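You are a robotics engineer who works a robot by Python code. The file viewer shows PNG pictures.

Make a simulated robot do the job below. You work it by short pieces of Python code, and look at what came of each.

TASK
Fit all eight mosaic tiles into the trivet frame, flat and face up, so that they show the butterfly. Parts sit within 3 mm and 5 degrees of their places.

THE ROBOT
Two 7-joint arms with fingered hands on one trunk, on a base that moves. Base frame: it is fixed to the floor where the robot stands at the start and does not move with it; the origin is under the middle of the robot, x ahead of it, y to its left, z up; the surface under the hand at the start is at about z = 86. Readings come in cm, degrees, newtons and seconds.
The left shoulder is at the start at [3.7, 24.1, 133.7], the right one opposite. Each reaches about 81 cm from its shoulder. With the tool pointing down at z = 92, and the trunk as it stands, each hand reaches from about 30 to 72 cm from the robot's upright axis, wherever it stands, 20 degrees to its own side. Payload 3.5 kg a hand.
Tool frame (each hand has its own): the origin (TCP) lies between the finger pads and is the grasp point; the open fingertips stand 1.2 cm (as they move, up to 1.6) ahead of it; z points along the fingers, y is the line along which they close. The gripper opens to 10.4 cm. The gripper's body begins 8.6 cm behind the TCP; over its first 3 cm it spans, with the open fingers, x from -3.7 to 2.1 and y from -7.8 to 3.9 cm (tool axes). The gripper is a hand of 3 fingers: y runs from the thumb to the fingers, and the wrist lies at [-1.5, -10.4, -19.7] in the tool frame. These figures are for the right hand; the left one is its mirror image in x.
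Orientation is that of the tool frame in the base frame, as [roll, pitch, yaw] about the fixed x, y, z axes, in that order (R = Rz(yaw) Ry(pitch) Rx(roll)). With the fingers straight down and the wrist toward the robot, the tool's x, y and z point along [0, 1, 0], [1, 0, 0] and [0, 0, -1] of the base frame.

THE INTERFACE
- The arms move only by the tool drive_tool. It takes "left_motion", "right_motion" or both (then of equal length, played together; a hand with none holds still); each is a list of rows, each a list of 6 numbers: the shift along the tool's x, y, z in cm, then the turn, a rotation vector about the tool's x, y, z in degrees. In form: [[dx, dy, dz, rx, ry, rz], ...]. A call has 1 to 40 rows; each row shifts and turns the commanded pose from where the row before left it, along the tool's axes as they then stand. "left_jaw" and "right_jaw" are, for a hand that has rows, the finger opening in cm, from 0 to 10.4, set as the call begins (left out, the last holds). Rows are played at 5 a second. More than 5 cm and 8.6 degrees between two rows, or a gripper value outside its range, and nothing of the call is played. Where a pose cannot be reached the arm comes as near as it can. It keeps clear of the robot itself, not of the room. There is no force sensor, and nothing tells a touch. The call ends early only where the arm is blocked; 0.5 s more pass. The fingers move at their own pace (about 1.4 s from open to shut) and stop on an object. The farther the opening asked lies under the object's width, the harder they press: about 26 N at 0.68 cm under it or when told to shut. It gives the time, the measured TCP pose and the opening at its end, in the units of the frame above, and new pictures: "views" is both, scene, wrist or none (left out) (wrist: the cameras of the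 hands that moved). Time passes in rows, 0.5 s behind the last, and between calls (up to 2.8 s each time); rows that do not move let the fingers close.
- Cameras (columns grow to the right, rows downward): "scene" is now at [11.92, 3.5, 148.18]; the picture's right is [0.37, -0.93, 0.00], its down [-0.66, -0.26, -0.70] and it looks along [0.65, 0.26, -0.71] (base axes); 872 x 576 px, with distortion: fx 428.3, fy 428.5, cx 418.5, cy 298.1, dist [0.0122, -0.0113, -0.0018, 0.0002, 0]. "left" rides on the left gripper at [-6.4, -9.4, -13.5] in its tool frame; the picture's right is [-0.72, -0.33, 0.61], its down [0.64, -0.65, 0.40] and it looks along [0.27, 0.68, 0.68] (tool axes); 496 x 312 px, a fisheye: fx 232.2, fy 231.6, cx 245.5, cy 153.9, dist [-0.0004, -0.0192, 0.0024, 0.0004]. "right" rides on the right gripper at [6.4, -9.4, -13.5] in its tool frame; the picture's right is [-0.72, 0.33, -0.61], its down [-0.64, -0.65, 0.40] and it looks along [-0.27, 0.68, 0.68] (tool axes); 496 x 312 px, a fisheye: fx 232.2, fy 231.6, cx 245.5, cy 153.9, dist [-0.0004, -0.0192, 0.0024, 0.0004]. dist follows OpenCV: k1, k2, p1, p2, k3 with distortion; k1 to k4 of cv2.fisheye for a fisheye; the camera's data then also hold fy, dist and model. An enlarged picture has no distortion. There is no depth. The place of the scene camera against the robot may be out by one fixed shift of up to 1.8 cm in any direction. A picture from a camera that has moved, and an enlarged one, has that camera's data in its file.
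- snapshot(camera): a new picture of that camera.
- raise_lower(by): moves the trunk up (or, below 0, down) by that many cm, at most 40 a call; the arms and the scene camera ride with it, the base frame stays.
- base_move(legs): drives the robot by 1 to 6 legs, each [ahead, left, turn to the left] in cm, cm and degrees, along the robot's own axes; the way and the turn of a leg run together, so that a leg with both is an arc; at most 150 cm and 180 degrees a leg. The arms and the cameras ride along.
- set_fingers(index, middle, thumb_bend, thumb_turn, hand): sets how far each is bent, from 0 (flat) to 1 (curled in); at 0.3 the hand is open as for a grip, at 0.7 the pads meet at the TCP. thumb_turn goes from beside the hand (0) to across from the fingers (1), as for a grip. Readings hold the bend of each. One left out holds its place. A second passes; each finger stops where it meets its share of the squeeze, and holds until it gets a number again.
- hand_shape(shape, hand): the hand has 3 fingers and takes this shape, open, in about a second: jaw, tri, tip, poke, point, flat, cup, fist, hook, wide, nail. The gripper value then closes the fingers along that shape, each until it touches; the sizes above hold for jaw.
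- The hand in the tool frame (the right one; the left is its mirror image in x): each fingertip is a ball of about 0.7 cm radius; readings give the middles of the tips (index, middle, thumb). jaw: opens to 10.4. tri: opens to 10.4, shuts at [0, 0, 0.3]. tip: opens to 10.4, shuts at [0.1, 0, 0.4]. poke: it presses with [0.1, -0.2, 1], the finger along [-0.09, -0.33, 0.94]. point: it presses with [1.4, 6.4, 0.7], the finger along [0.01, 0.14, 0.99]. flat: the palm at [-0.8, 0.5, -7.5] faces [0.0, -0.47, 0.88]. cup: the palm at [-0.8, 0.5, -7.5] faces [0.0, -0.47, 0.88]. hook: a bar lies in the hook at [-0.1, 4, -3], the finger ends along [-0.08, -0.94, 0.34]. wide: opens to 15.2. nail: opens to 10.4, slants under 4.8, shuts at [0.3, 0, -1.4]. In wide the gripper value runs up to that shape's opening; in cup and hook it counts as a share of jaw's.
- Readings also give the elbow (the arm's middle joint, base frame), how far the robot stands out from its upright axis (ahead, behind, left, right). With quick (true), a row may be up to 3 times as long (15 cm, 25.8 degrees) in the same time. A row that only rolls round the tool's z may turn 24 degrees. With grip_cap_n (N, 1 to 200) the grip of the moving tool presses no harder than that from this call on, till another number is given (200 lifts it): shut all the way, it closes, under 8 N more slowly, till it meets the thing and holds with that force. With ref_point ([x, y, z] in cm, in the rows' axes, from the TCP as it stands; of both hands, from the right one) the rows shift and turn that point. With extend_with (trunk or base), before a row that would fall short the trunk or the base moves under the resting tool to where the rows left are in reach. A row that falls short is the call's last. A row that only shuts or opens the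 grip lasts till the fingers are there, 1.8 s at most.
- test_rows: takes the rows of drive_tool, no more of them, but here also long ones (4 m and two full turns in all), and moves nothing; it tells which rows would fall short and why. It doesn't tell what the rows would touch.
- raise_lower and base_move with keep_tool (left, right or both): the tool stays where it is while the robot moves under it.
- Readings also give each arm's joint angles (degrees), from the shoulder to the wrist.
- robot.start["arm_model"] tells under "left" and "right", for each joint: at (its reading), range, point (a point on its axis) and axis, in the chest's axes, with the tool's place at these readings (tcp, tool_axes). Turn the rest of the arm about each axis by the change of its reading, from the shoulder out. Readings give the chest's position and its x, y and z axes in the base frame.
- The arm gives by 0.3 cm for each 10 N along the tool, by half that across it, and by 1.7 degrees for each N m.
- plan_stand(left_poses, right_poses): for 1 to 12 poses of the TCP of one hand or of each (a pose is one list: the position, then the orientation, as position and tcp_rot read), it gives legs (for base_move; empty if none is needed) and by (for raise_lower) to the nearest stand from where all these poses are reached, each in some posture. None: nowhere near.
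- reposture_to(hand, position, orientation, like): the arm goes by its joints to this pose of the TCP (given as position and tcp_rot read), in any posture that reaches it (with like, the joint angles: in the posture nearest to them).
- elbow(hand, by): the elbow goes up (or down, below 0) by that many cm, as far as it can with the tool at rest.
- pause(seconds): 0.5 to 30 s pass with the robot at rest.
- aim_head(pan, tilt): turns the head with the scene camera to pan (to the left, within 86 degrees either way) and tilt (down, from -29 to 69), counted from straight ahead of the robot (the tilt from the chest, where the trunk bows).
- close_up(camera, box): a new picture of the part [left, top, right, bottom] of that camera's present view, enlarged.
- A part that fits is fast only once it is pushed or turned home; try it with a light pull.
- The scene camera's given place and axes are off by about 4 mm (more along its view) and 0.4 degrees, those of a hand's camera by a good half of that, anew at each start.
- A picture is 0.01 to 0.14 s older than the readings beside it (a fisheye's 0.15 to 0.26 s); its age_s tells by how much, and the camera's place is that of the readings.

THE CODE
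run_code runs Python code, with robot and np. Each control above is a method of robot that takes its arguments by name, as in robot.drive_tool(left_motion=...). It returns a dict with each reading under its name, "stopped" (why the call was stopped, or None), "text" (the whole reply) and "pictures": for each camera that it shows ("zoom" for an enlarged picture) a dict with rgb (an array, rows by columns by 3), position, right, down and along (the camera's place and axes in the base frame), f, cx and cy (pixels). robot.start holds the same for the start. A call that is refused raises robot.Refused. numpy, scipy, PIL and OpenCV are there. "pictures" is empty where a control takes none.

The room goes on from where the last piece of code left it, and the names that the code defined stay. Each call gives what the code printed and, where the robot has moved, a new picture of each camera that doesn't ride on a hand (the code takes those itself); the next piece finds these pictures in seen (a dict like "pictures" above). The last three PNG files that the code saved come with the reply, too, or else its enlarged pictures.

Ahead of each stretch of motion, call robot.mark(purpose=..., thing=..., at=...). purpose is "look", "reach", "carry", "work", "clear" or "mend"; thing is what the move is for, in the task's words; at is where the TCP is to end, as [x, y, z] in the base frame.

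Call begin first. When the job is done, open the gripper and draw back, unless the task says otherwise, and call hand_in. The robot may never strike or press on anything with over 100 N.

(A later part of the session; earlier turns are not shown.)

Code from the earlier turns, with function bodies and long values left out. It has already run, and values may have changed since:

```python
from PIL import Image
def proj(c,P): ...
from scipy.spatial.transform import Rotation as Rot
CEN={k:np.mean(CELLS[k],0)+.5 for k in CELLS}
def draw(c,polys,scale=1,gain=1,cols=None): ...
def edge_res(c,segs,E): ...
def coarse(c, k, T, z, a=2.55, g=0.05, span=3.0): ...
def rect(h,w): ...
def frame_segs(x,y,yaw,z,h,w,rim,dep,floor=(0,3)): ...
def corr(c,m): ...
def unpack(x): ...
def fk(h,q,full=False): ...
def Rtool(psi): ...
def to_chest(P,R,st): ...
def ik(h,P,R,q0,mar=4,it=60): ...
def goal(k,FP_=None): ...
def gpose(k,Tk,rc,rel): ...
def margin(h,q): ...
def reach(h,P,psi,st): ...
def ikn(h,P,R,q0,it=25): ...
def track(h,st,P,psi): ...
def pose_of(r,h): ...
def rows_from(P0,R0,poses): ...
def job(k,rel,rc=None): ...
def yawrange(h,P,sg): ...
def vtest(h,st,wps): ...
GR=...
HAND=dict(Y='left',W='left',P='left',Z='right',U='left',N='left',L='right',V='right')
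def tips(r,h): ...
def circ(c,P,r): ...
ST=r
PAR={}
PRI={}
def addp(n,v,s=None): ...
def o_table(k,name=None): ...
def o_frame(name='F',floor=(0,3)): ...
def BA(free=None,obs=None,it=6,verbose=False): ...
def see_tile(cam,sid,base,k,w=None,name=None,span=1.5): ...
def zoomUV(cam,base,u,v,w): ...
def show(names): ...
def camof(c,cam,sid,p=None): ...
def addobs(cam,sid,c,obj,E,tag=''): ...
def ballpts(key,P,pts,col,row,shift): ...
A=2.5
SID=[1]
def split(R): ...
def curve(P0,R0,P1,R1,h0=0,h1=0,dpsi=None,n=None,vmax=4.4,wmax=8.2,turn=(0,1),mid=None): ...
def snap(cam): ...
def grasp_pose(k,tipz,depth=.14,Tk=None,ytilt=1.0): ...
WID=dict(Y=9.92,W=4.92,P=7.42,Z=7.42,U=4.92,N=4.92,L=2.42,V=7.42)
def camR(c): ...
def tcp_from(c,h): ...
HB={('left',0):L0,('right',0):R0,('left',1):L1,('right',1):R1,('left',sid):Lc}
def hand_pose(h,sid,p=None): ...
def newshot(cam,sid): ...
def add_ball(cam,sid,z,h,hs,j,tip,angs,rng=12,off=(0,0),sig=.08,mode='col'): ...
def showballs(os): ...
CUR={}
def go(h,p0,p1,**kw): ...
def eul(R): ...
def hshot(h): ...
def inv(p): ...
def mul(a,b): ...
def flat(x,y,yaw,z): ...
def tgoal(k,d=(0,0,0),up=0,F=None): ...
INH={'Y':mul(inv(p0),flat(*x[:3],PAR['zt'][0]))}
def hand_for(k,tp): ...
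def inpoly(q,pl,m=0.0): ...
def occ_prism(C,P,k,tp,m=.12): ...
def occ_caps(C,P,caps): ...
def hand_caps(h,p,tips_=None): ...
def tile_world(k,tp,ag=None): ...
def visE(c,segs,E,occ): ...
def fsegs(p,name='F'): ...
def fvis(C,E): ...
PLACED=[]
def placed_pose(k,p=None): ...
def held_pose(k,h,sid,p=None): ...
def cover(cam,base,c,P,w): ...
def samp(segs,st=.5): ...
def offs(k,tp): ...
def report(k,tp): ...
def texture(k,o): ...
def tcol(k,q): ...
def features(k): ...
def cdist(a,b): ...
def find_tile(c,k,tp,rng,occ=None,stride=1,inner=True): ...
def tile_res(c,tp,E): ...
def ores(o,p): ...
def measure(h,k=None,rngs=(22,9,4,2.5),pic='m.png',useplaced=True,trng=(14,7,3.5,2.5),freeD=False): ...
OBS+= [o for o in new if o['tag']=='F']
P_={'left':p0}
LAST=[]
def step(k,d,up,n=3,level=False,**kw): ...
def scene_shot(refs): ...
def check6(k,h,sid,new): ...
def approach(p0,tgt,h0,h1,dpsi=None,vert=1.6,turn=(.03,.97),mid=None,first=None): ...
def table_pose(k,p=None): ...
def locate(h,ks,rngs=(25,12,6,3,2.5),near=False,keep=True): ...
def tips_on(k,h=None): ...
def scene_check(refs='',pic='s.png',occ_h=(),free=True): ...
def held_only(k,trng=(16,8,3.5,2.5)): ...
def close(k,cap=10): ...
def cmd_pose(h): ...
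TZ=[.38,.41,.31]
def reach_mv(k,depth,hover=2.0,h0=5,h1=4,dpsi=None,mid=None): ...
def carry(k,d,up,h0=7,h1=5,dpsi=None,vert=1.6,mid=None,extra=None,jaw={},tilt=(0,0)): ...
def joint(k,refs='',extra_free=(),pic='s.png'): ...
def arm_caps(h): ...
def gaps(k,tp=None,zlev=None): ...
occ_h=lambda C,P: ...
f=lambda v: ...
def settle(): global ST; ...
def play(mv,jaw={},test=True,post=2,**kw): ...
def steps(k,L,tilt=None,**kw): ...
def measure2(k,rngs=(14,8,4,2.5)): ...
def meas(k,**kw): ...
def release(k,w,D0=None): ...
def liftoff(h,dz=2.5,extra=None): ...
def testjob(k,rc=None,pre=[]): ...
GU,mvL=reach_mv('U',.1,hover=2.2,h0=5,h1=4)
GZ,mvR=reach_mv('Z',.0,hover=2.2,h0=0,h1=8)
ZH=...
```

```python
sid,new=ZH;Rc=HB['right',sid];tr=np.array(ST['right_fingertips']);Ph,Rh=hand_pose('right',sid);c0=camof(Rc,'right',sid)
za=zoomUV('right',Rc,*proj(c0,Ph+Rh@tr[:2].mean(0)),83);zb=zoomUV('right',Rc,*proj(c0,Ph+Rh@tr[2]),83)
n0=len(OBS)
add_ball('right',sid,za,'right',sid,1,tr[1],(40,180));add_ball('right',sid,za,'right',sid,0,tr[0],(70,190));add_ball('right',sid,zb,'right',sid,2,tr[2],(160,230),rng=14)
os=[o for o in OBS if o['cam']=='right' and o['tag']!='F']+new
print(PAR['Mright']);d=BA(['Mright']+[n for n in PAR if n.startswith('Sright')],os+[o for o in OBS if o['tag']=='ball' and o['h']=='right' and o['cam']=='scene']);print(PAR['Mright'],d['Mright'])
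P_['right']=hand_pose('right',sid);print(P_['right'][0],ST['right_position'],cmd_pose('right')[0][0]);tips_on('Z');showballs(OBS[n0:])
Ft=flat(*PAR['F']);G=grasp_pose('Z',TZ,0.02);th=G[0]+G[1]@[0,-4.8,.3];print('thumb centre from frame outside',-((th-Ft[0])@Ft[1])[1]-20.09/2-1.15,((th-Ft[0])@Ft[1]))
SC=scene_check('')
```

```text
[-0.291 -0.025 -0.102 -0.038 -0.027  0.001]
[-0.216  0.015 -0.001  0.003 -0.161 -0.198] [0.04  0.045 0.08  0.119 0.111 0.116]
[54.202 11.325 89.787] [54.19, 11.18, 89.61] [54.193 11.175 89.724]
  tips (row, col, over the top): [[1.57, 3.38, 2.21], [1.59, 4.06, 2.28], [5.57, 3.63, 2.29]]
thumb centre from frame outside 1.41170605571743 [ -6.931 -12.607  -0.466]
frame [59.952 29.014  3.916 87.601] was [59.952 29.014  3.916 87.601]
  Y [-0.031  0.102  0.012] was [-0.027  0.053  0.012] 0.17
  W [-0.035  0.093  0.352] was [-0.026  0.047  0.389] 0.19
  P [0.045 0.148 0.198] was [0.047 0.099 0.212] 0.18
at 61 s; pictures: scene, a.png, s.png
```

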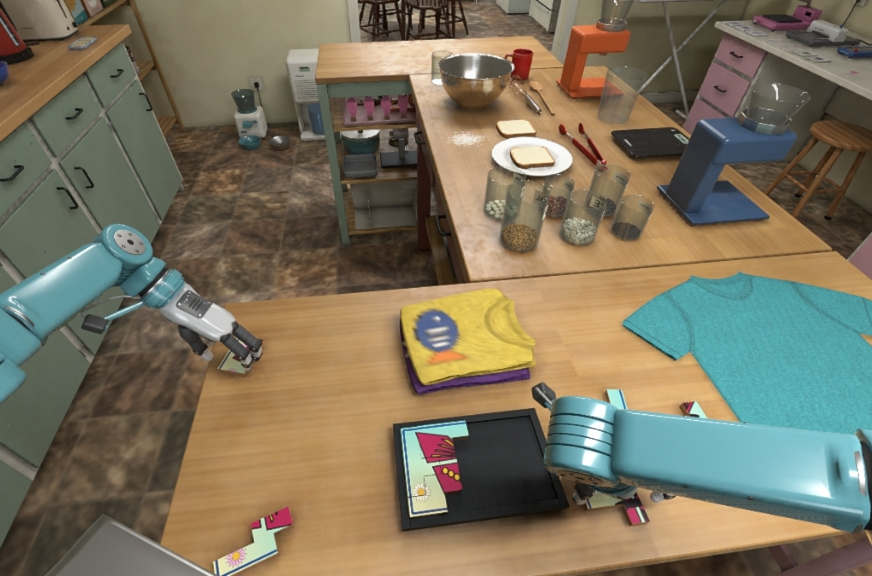

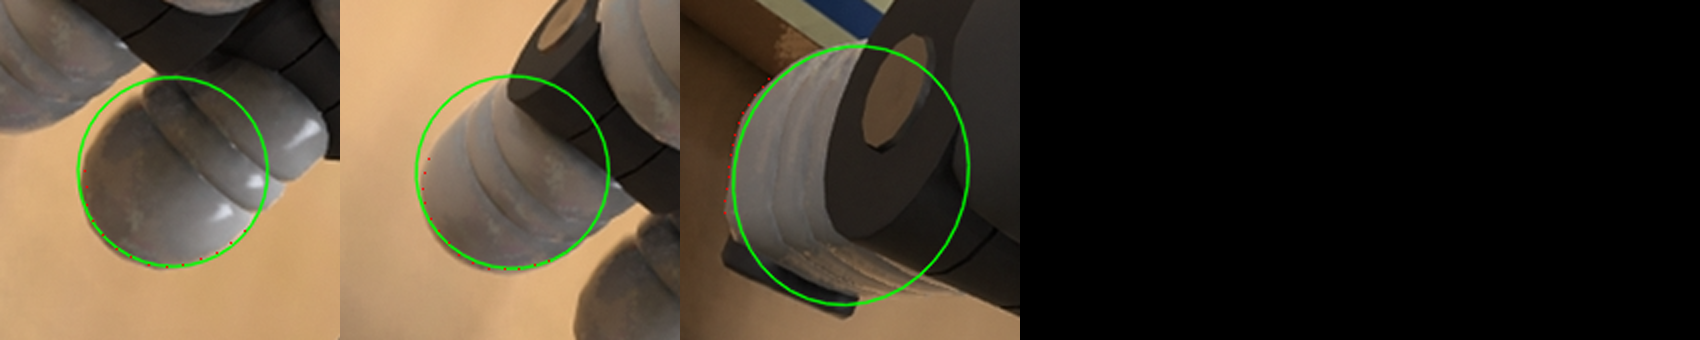

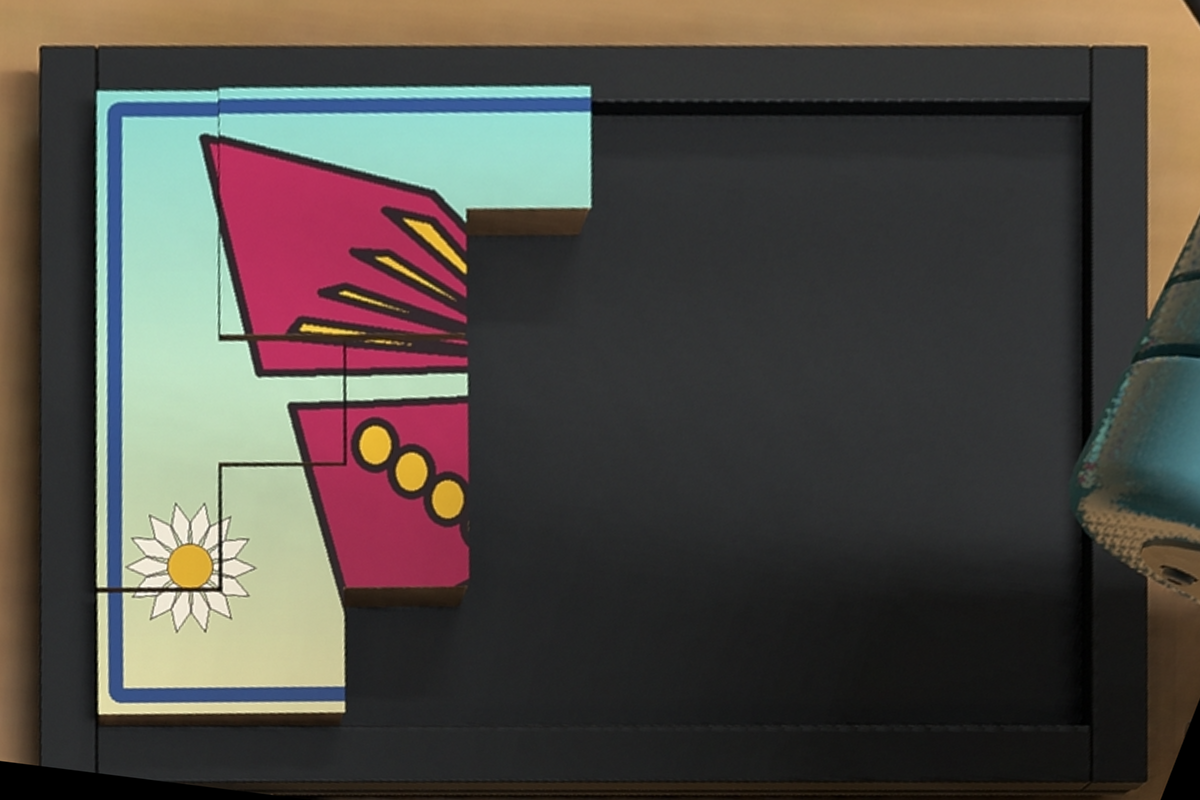

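```python
G=grasp_pose('Z',[.45,.43,.31],0.03)
play(go('right',P_['right'],G,n=4),jaw={'right':8.1})
sid,p0,new=locate('right','ZLV',rngs=(14,6,3,2.5),near=True);tips_on('Z')
```

```text
right 6 rows; stopped None read [54.17 11.06 87.5 ] read-aim [-0.026 -0.118  0.006] [ 0.058 -0.014  0.071] w 8.09 [[0.56, 4.65, 0.4], [-1.09, 4.84, 0.42], [0.03, -4.77, 0.33]] [68.3, 15.4, -112.7, 92.2, 43.7, -97.1, 153.0] chest z 133.75
right 39 true [54.144 11.141 87.604] [179.029  -0.686   3.52 ] sd [0.006 0.006 0.006 0.014 0.016 0.01 ] -aim [-0.053 -0.038  0.11 ] [-0.114 -0.011 -0.111] [('Z', 276, 262, 0.12), ('L', 418, 394, 0.1), ('V', 472, 463, 0.09)]
  tips (row, col, over the top): [[1.63, 3.42, 0.14], [1.55, 4.08, 0.11], [5.39, 3.63, 0.05]]
at 62 s; pictures: scene, l.png
```

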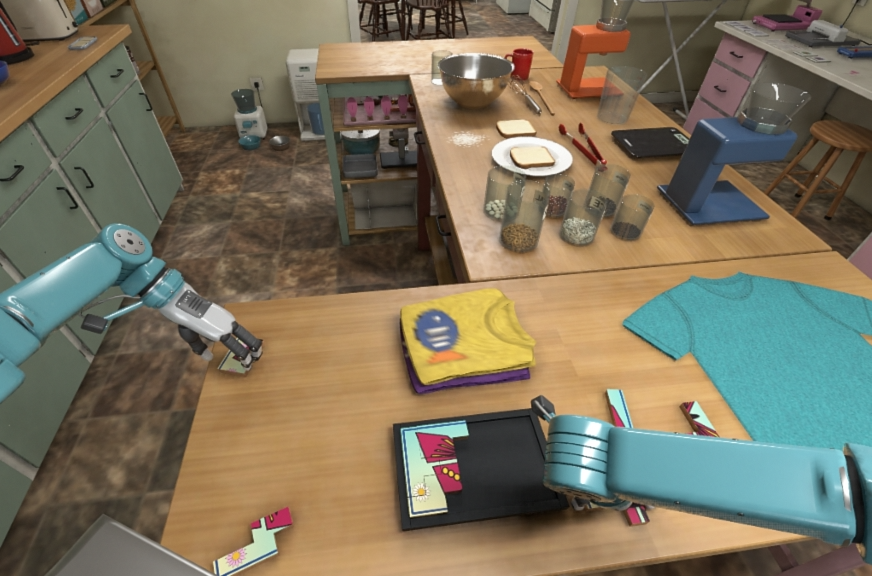

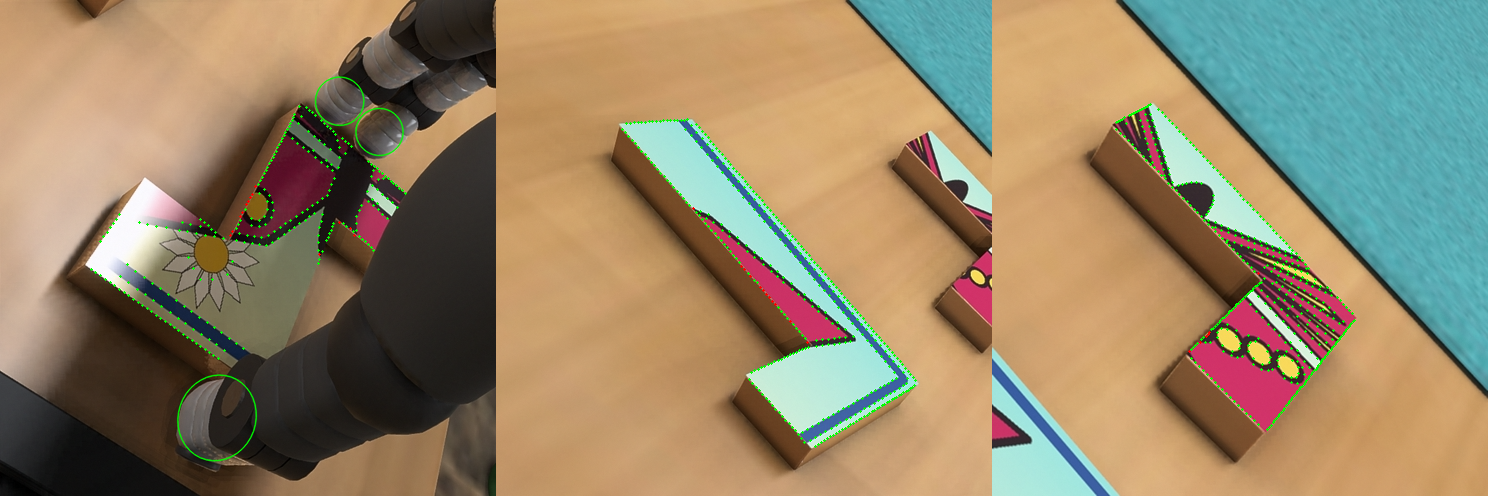

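```python
def close(k,w=None,cap=200):
    h=HAND[k];INH[k]=mul(inv(P_[h]),table_pose(k));play({h:(P_[h],[P_[h]])},jaw={h:WID[k]-.5 if w is None else w},grip_cap_n=cap,test=False);held_only(k)
close('Z')
```

```text
right 3 rows; stopped None read [54.18 11.04 87.49] read-aim [ 0.036 -0.101 -0.114] [ 0.172 -0.004  0.182] w 7.08 [[0.56, 3.98, 0.41], [-1.11, 4.12, 0.4], [-0.06, -4.4, 0.29]] [68.3, 15.4, -112.7, 92.2, 43.7, -97.1, 153.0] chest z 133.74
  in-hand change [-0.056 -0.022 -0.019 -0.14  -0.236  0.049] sd [0.016 0.009 0.025 0.18  0.163 0.064] 252 240 0.13
  tips on tile [[1.87, 3.41, 0.12], [1.82, 4.08, 0.11], [5.22, 3.65, 0.13]]
at 64 s; pictures: scene, h.png
```

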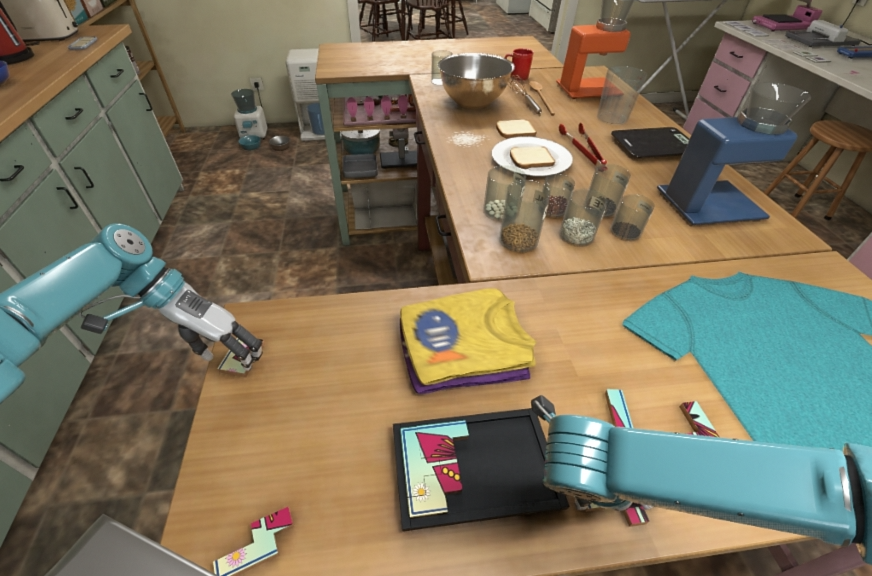

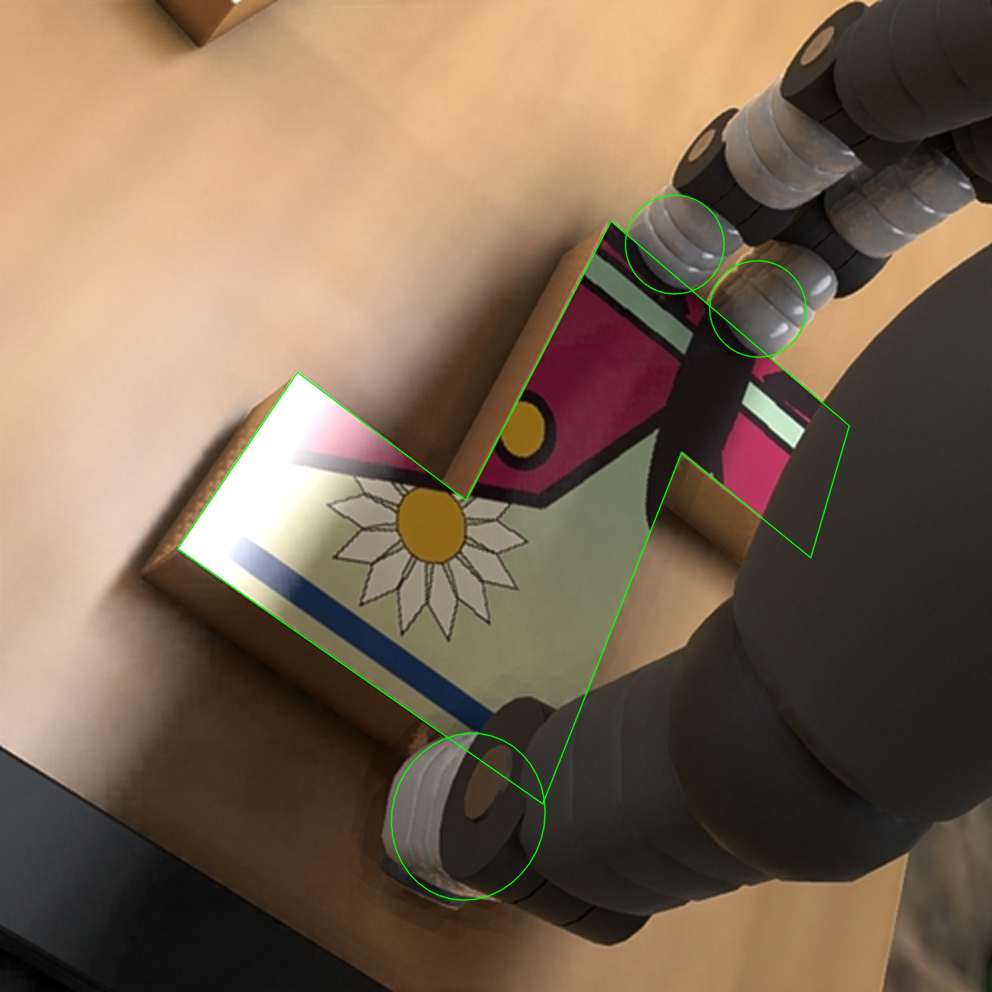

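```python
robot.mark(purpose='carry',thing='mosaic tile Z',at=hand_for('Z',tgoal('Z',up=.2))[0].round(1).tolist())
p=P_['right'];play({'right':(p,[(p[0]+[0,0,.6],p[1]),(p[0]+[0,0,1.4],p[1])])},post=1);P_['right']=CUR['right'];held_only('Z')
```

```text
right 3 rows; stopped None read [54.24 10.85 88.8 ] read-aim [ 0.096 -0.291 -0.204] [ 0.172 -0.004  0.182] w 6.98 [[0.69, 4.17, 0.38], [-1.08, 4.21, 0.42], [0.06, -4.57, 0.33]] [69.5, 16.3, -111.7, 94.4, 44.5, -98.7, 152.7] chest z 133.74
  in-hand change [-0.039  0.012 -0.006 -0.62   0.292 -0.122] sd [0.015 0.009 0.024 0.18  0.15  0.063] 263 254 0.14
  tips on tile [[1.78, 3.36, 0.19], [1.76, 4.07, 0.11], [5.28, 3.61, 0.07]]
at 65 s; pictures: scene, h.png
```

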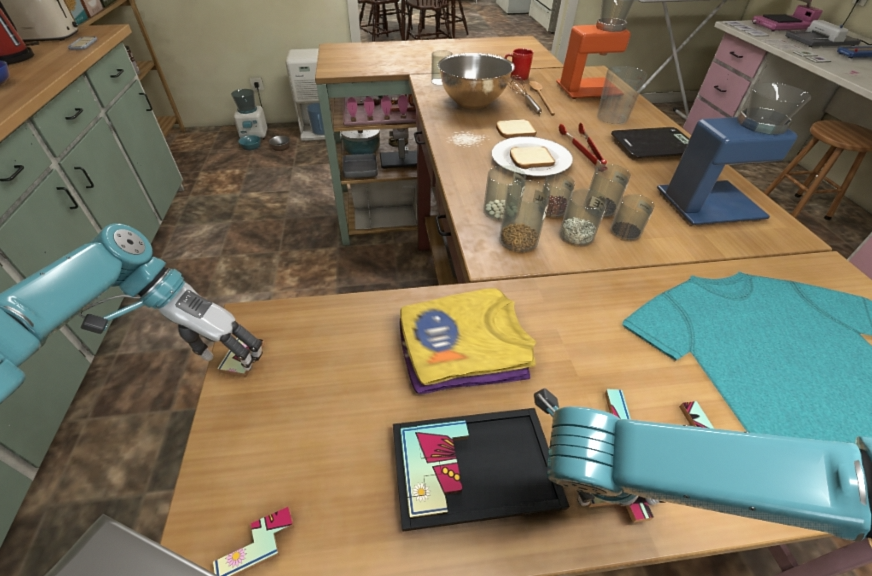

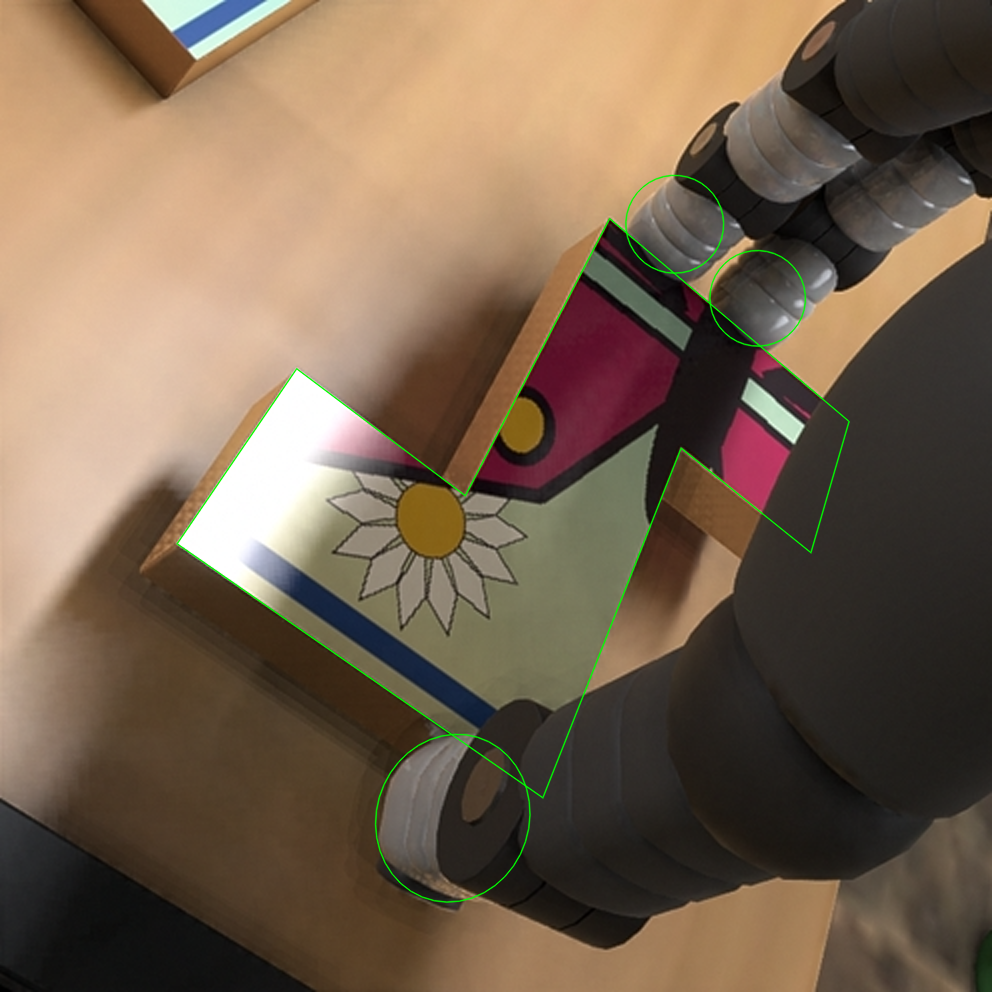

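```python
def carry(k,d,up,h0=7,h1=5,dpsi=None,vert=1.6,mid=None,extra=None,jaw={},tilt=(0,0),first=.8):
    h=HAND[k];g=tgoal(k,np.array(d,float),up);g=(g[0],g[1]@Rot.from_rotvec(np.radians([*tilt,0])).as_matrix());tgt=hand_for(k,g);c=cmd_pose(h)[0]
    robot.mark(purpose='carry',thing='mosaic tile '+k,at=hand_for(k,tgoal(k,up=.3))[0].round(1).tolist())
    ps=approach(c,tgt,h0,h1,dpsi=dpsi,vert=vert,first=first,turn=(.06,.97),mid=mid);print(len(ps),[float(round(p[0][2],1)) for p in ps])
    return play({h:(c,ps),**(extra or {})},jaw=jaw)
if carry('Z',(0,-.3,0),1.8,h0=6,h1=3,first=None):meas('Z')
```

```text
15 [90.4, 91.8, 92.6, 93.2, 93.6, 93.8, 93.9, 94.0, 93.9, 93.6, 93.2, 92.7, 92.1, 91.1, 90.5]
right 17 rows; stopped None read [57.54 29.47 90.4 ] read-aim [-0.001  0.025 -0.109] [-0.127 -0.283  0.005] w 6.87 [[0.69, 4.17, 0.38], [-1.03, 4.07, 0.46], [-0.01, -4.52, 0.16]] [71.2, 11.5, -116.6, 105.3, 17.6, -63.6, 94.3] chest z 133.81
right 42 true [57.414 29.61  90.548] [178.626  -1.208  93.853] -aim [-0.127  0.164  0.039] [-0.214 -0.363 -0.043] res {'DY': (329, 0.14), 'DW': (320, 0.16), 'F': (321, 0.39), 'DP': (291, 0.12)}
  in-hand change [-0.041 -0.     0.051  1.099  0.829  0.336] sd [0.014 0.008 0.021 0.149 0.141 0.056] 283 272 0.12
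  tile off its place (far,left,up) [-0.153 -0.129  1.887] turn [0.86  0.482 0.294] bottom over floor 1.8 1.97
   {'Y': array([-0.037,  0.066,  0.175]), 'W': array([-0.031,  0.048,  0.505]), 'P': array([0.047, 0.122, 0.337])}
  gaps {'rim': -0.102, 'W': 0.231, 'P': 0.414}
at 68 s; pictures: scene, m.png
```

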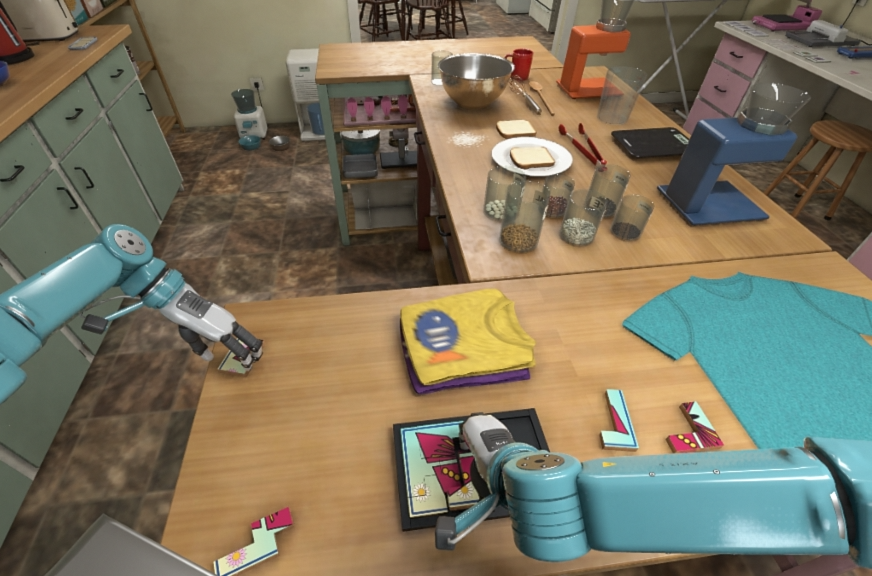

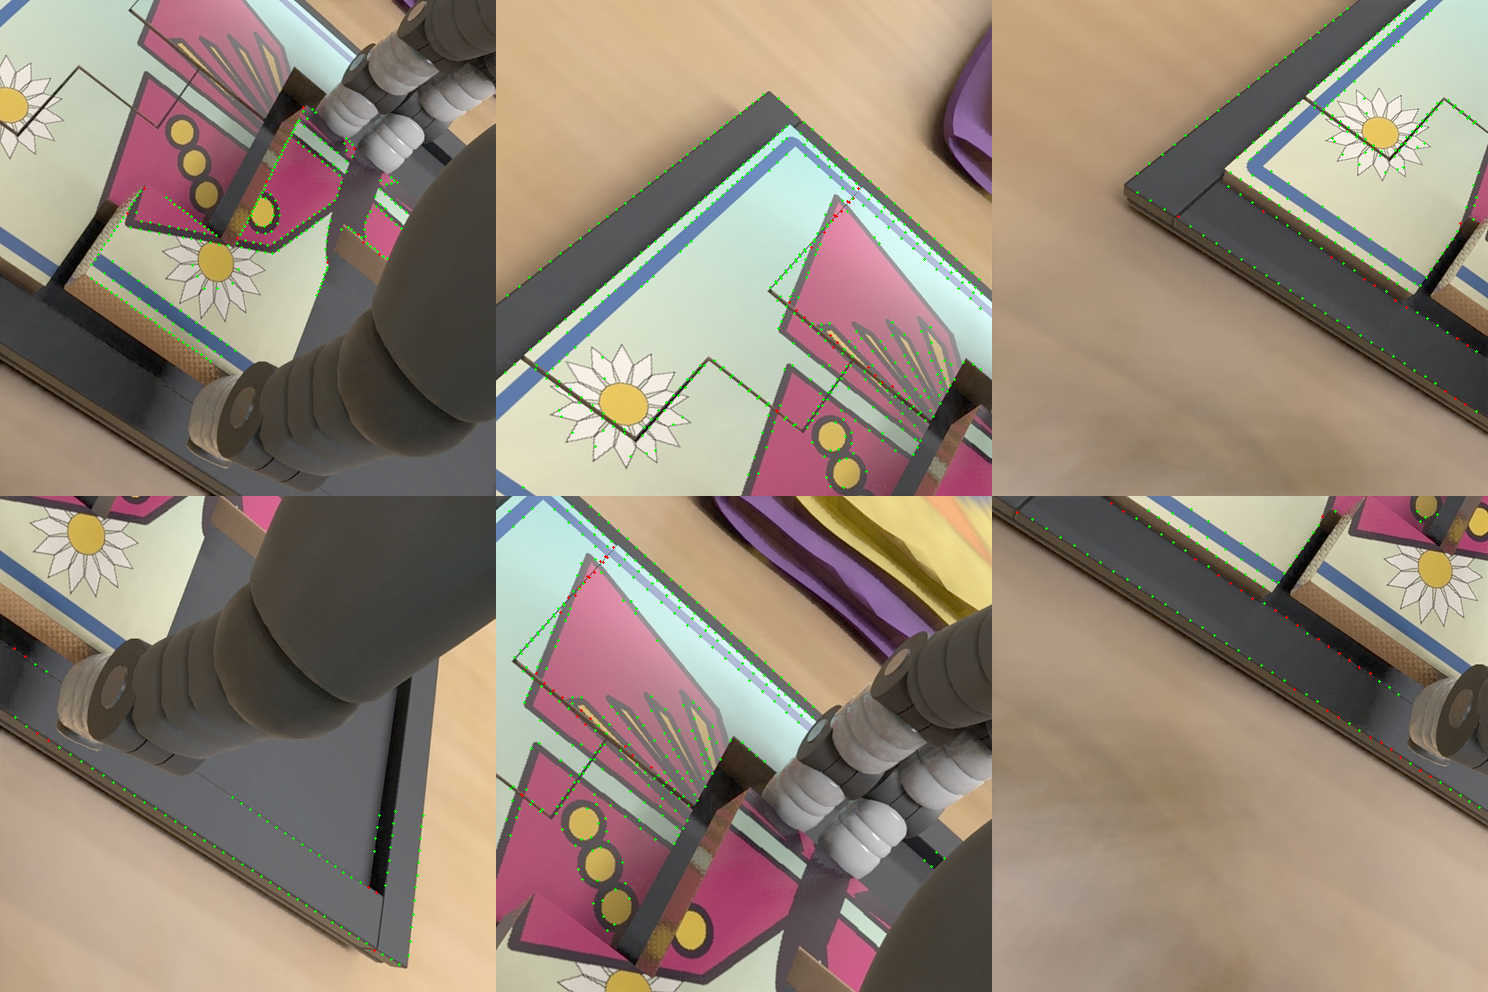

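```python
steps('Z',[((-.09,-.11,.2),1.5),((-.04,-.08,.15),1.05),((-.03,-.06,.15),.72)],tilt=(0,0));meas('Z')
```

```text
move [ 0.113  0.083 -1.161] [-0.824 -0.54  -0.144]
right 5 rows; stopped None read [57.72 29.51 89.36] read-aim [ 0.193 -0.183 -0.027] [0.339 0.182 0.186] w 6.87 [[0.69, 4.17, 0.38], [-1.03, 4.07, 0.46], [-0.01, -4.52, 0.16]] [69.6, 10.6, -117.0, 102.9, 16.0, -63.2, 94.3] chest z 133.81
  dq [-1.6 -0.9 -0.4 -2.4 -1.6  0.4  0. ]
right 43 true [57.653 29.747 89.45 ] [178.164  -0.651  93.584] -aim [0.126 0.054 0.063] [ 0.299  0.042 -0.132] res {'DY': (410, 0.13), 'DW': (378, 0.15), 'F': (347, 0.12), 'DP': (175, 0.22)}
  in-hand change [-0.015 -0.     0.016  1.107  0.027  0.18 ] sd [0.014 0.008 0.021 0.153 0.136 0.054] 279 260 0.12
  tile off its place (far,left,up) [ 0.085 -0.012  0.801] turn [1.408 0.047 0.198] bottom over floor 0.71 0.9
   {'Y': array([-0.03 ,  0.062,  0.056]), 'W': array([-0.015,  0.058,  0.505]), 'P': array([0.041, 0.11 , 0.227])}
  gaps {'rim': 0.151, 'W': 0.001, 'P': 0.157}
at 70 s; pictures: scene, m.png
```

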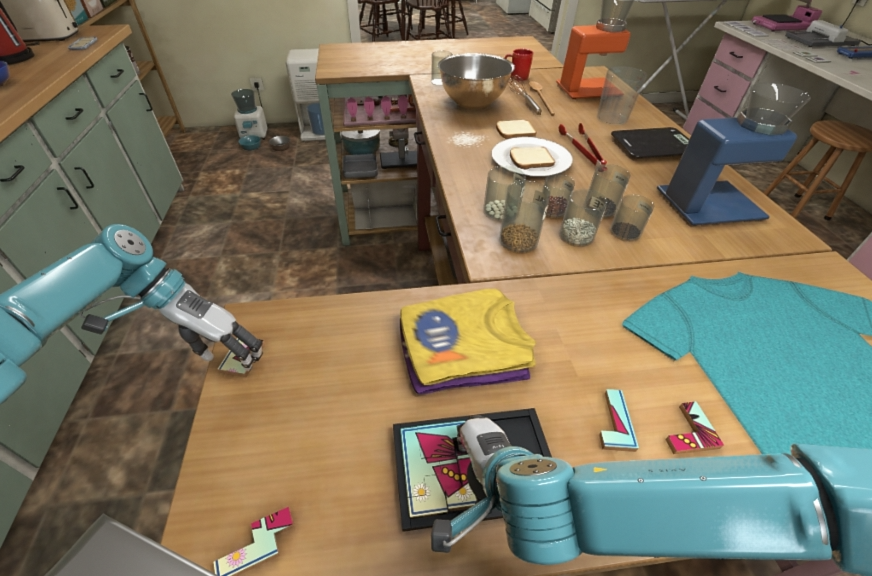

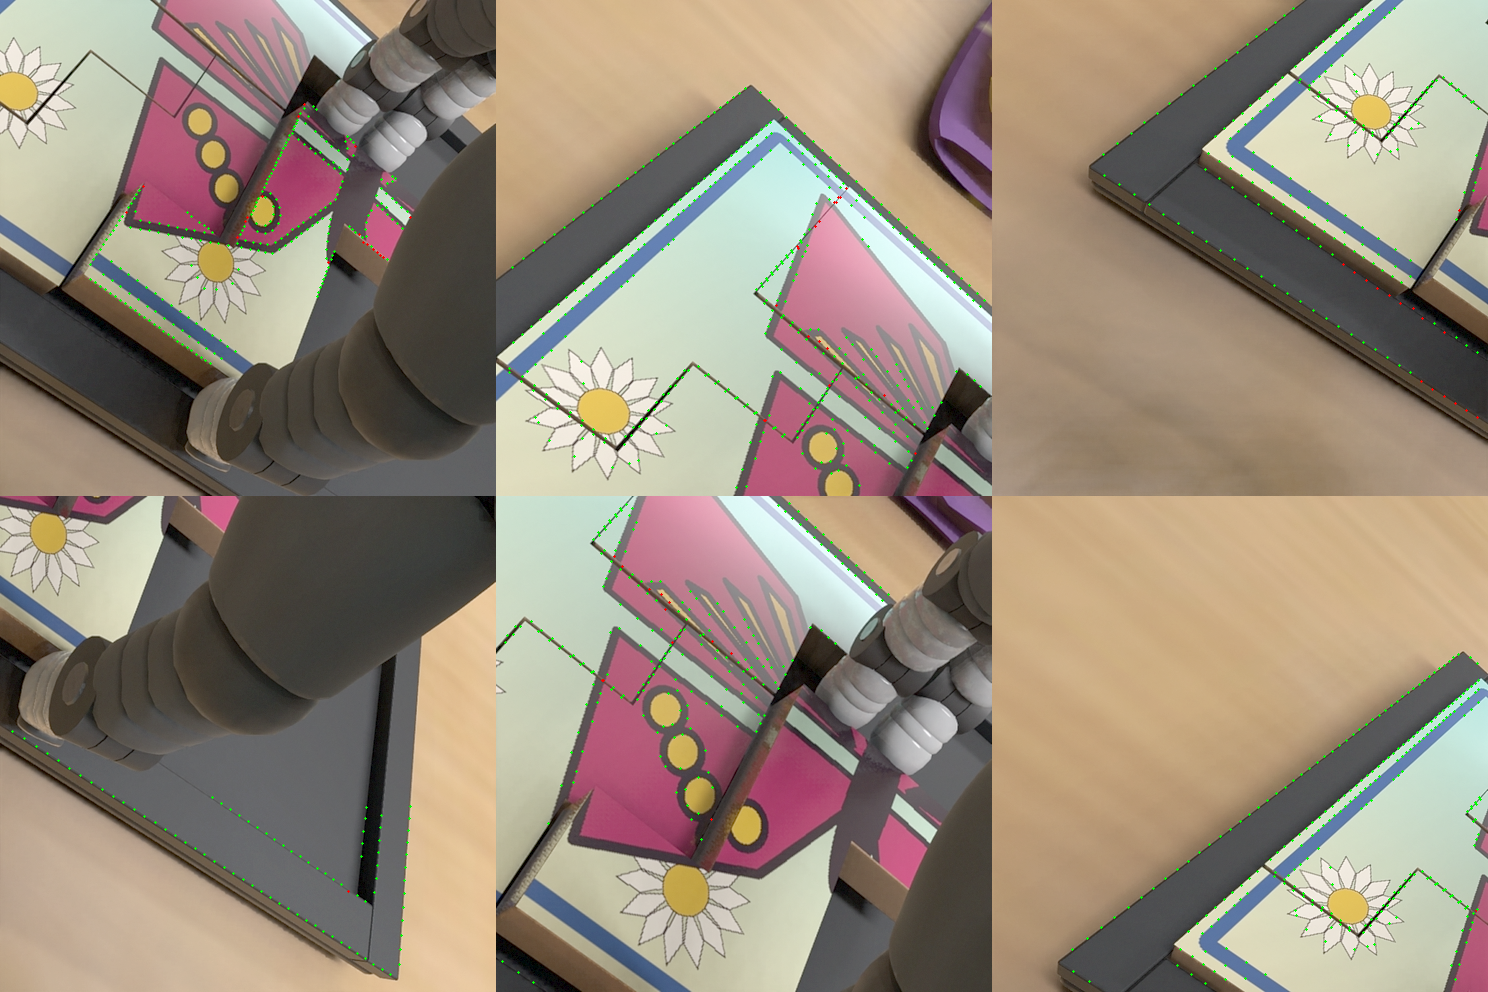

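```python
steps('Z',[((.05,.02,.2),.48),((.03,.06,.2),.2),((.03,.1,.2),.13)],tilt=(.7,0));meas('Z')
```

```text
move [-0.063  0.113 -0.666] [-0.703 -0.096  0.002]
right 5 rows; stopped None read [57.79 29.71 88.86] read-aim [ 0.2   -0.151  0.076] [0.306 0.809 0.216] w 6.88 [[0.69, 4.17, 0.38], [-1.03, 4.07, 0.46], [-0.17, -4.61, 0.28]] [69.1, 10.0, -117.1, 101.9, 16.3, -63.1, 93.9] chest z 133.81
  dq [-0.5 -0.6 -0.1 -1.   0.3  0.1 -0.4]
right 44 true [57.589 29.838 88.99 ] [178.512  -0.233  93.69 ] -aim [-0.    -0.022  0.206] [0.264 0.417 0.105] res {'DY': (425, 0.14), 'DW': (326, 0.13), 'F': (331, 0.12), 'DP': (179, 0.18)}
  in-hand change [-0.008 -0.02  -0.013 -1.314 -0.017  0.226] sd [0.013 0.008 0.02  0.151 0.132 0.053] 283 262 0.1
  tile off its place (far,left,up) [0.017 0.06  0.326] turn [-0.321  0.377  0.533] bottom over floor 0.29 0.36
   {'Y': array([-0.03 ,  0.061,  0.045]), 'W': array([-0.002,  0.055,  0.565]), 'P': array([0.042, 0.109, 0.221])}
  gaps {'rim': 0.055, 'W': 0.085, 'P': 0.159}
at 71 s; pictures: scene, m.png
```

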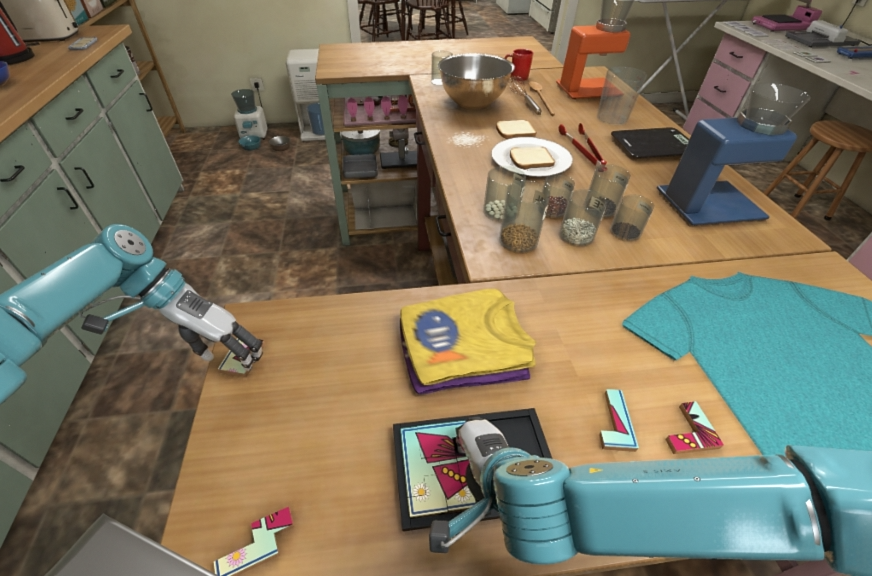

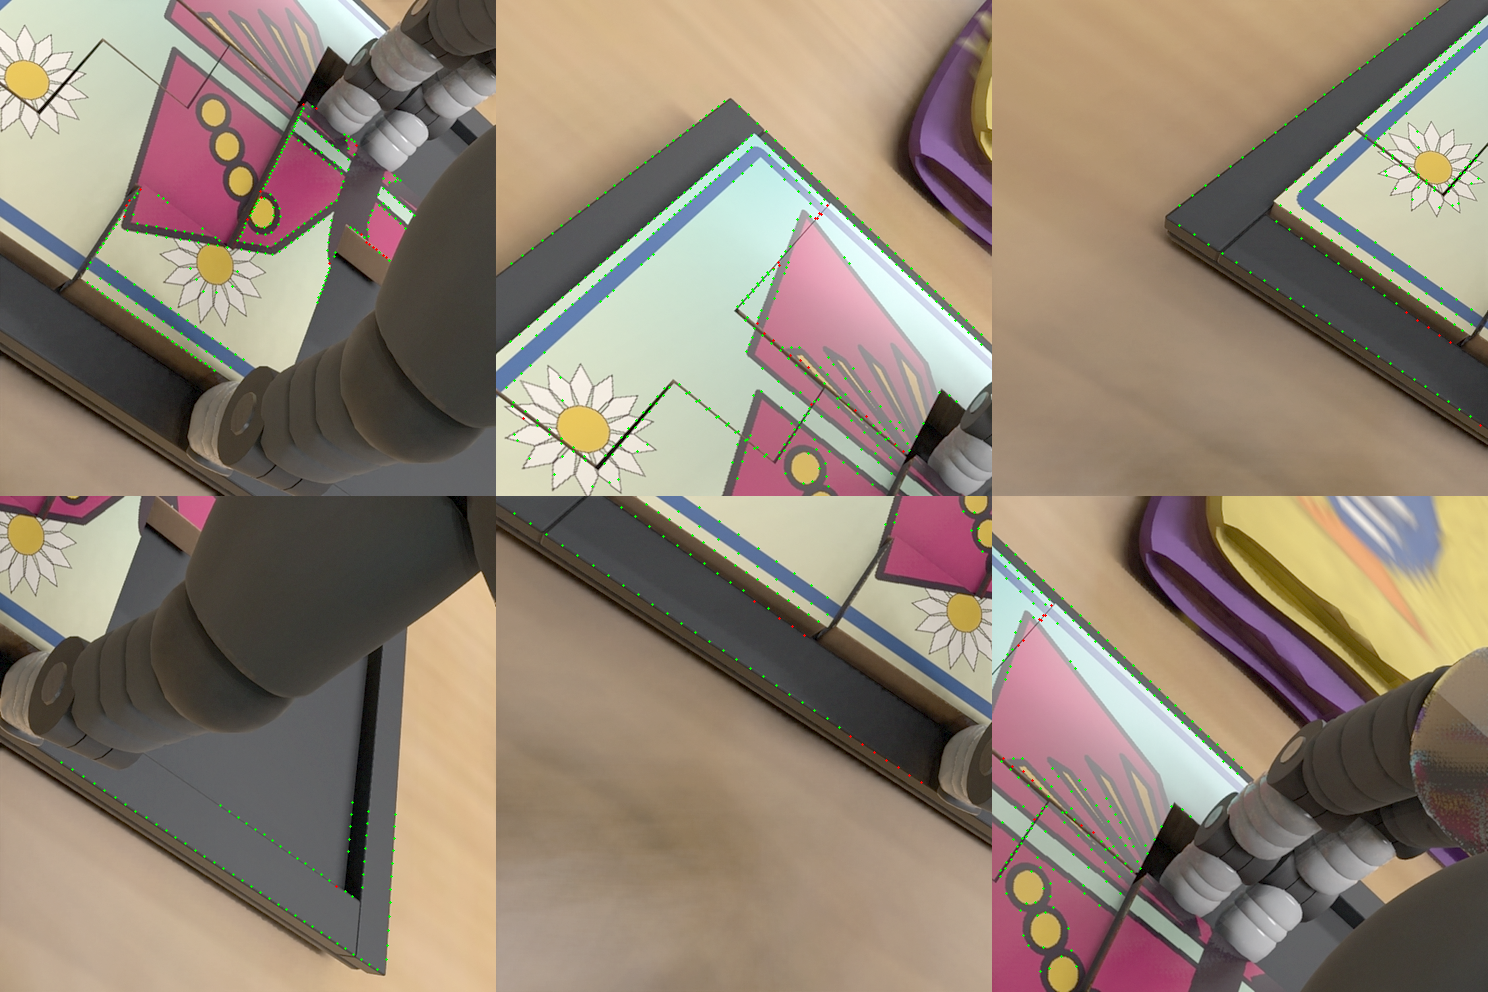

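```python
def release(k,w,D0=None,rise=0.0):
    h=HAND[k];robot.mark(purpose='clear',thing='mosaic tile '+k,at=(P_[h][0]+[0,0,3]).round(1).tolist())
    d,r=offs(k,mul(P_[h],INH[k]))
    play({h:(P_[h],[(P_[h][0]+[0,0,rise],P_[h][1])])},jaw={h:w},test=False,post=2)
    addp('D'+k,[d[0],d[1],r[2]] if D0 is None else D0);PLACED.append(k)
    for kk in PLACED[:-1]:PRI['D'+kk]=(PAR['D'+kk].copy(),np.array([.06,.06,.5]))
    sid,p,new=measure(h,None,freeD=True,rngs=(14,9,6,3));P_[h]=p;LAST[:]=[sid,new]
    for kk in PLACED[:-1]:del PRI['D'+kk]
    print({kk:PAR['D'+kk] for kk in PLACED});check6(k,h,sid,new)
release('Z',8.1,rise=.25)
```

```text
right 3 rows; stopped None read [57.79 29.71 88.86] read-aim [ 0.201 -0.128 -0.38 ] [-0.032 -0.014  0.01 ] w 7.93 [[0.57, 4.7, 0.4], [-1.07, 4.77, 0.41], [0.01, -5.04, 0.28]] [68.9, 10.1, -117.1, 102.0, 15.6, -63.4, 94.1] chest z 133.81
right 45 true [57.602 29.858 88.974] [178.241  -0.168  93.628] -aim [ 0.012  0.02  -0.265] [-0.048 -0.274 -0.063] res {'DZ': (393, 0.16), 'DY': (305, 0.14), 'DW': (441, 0.21), 'F': (299, 0.16), 'DP': (168, 0.25)}
{'Y': array([-0.03 ,  0.063,  0.047]), 'W': array([-0.001,  0.056,  0.578]), 'P': array([0.043, 0.114, 0.245]), 'Z': array([0.087, 0.032, 0.043])}
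  free fit Z 393 0.11
  tile off its place (far,left,up) [ 0.099  0.024 -0.02 ] turn [-0.014 -0.091  0.042] bottom over floor -0.03 -0.01
at 72 s; pictures: scene, m.png
```

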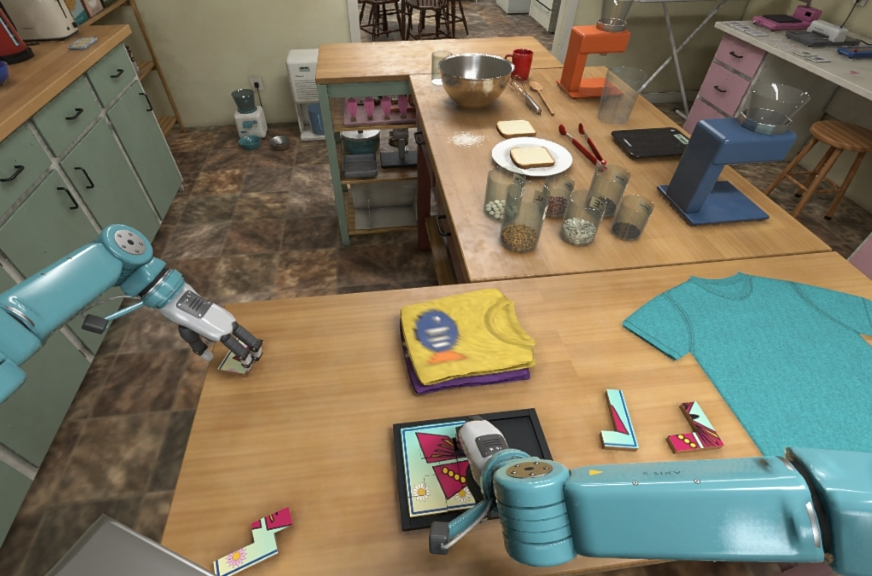

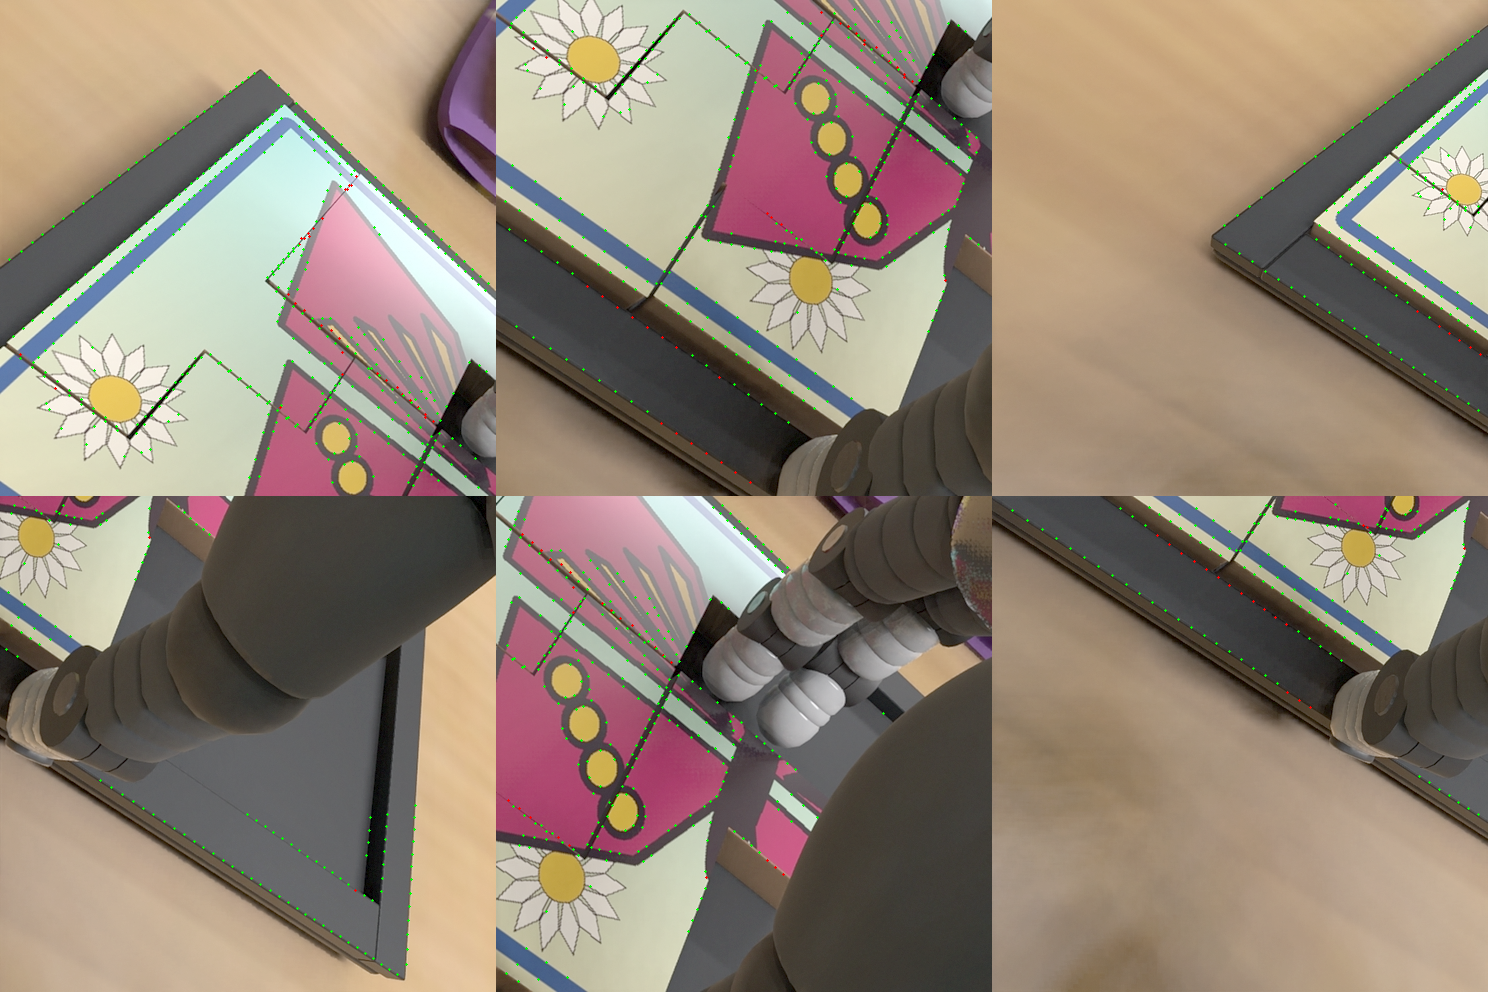

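```python
p=P_['right'];tp=placed_pose('Z');t=p[0]+np.array(ST['right_fingertips'])@p[1].T;q=(t-tp[0])@tp[1]
print(np.c_[q[:,0]-((CEN['Z'][0]-2)*A-.04),CEN['Z'][1]-q[:,1]/A,q[:,2]])
sid=LAST[0];base=HB['right',sid];z=zoomUV('right',base,*proj(camof(base,'right',sid),t[:2].mean(0)),50);c=camof(z,'right',sid)
Image.fromarray(draw(c,[circ(c,x,.7) for x in t]+[tile_world('Z',tp)],2,1.4)).save('a.png')
Lc=snap('left');sl=SID[0];HB['left',sl]=Lc;newshot('left',sl);z=zoomUV('left',Lc,*proj(camof(Lc,'left',sl),p[0]),60);Image.fromarray(z['rgb']).resize((992,992),Image.BICUBIC).save('b.png')
```

```text
[[ 1.13   3.394  0.49 ]
 [ 1.19   4.051  0.477]
 [-8.613  3.596  0.309]]
at 72 s; pictures: a.png, b.png
```

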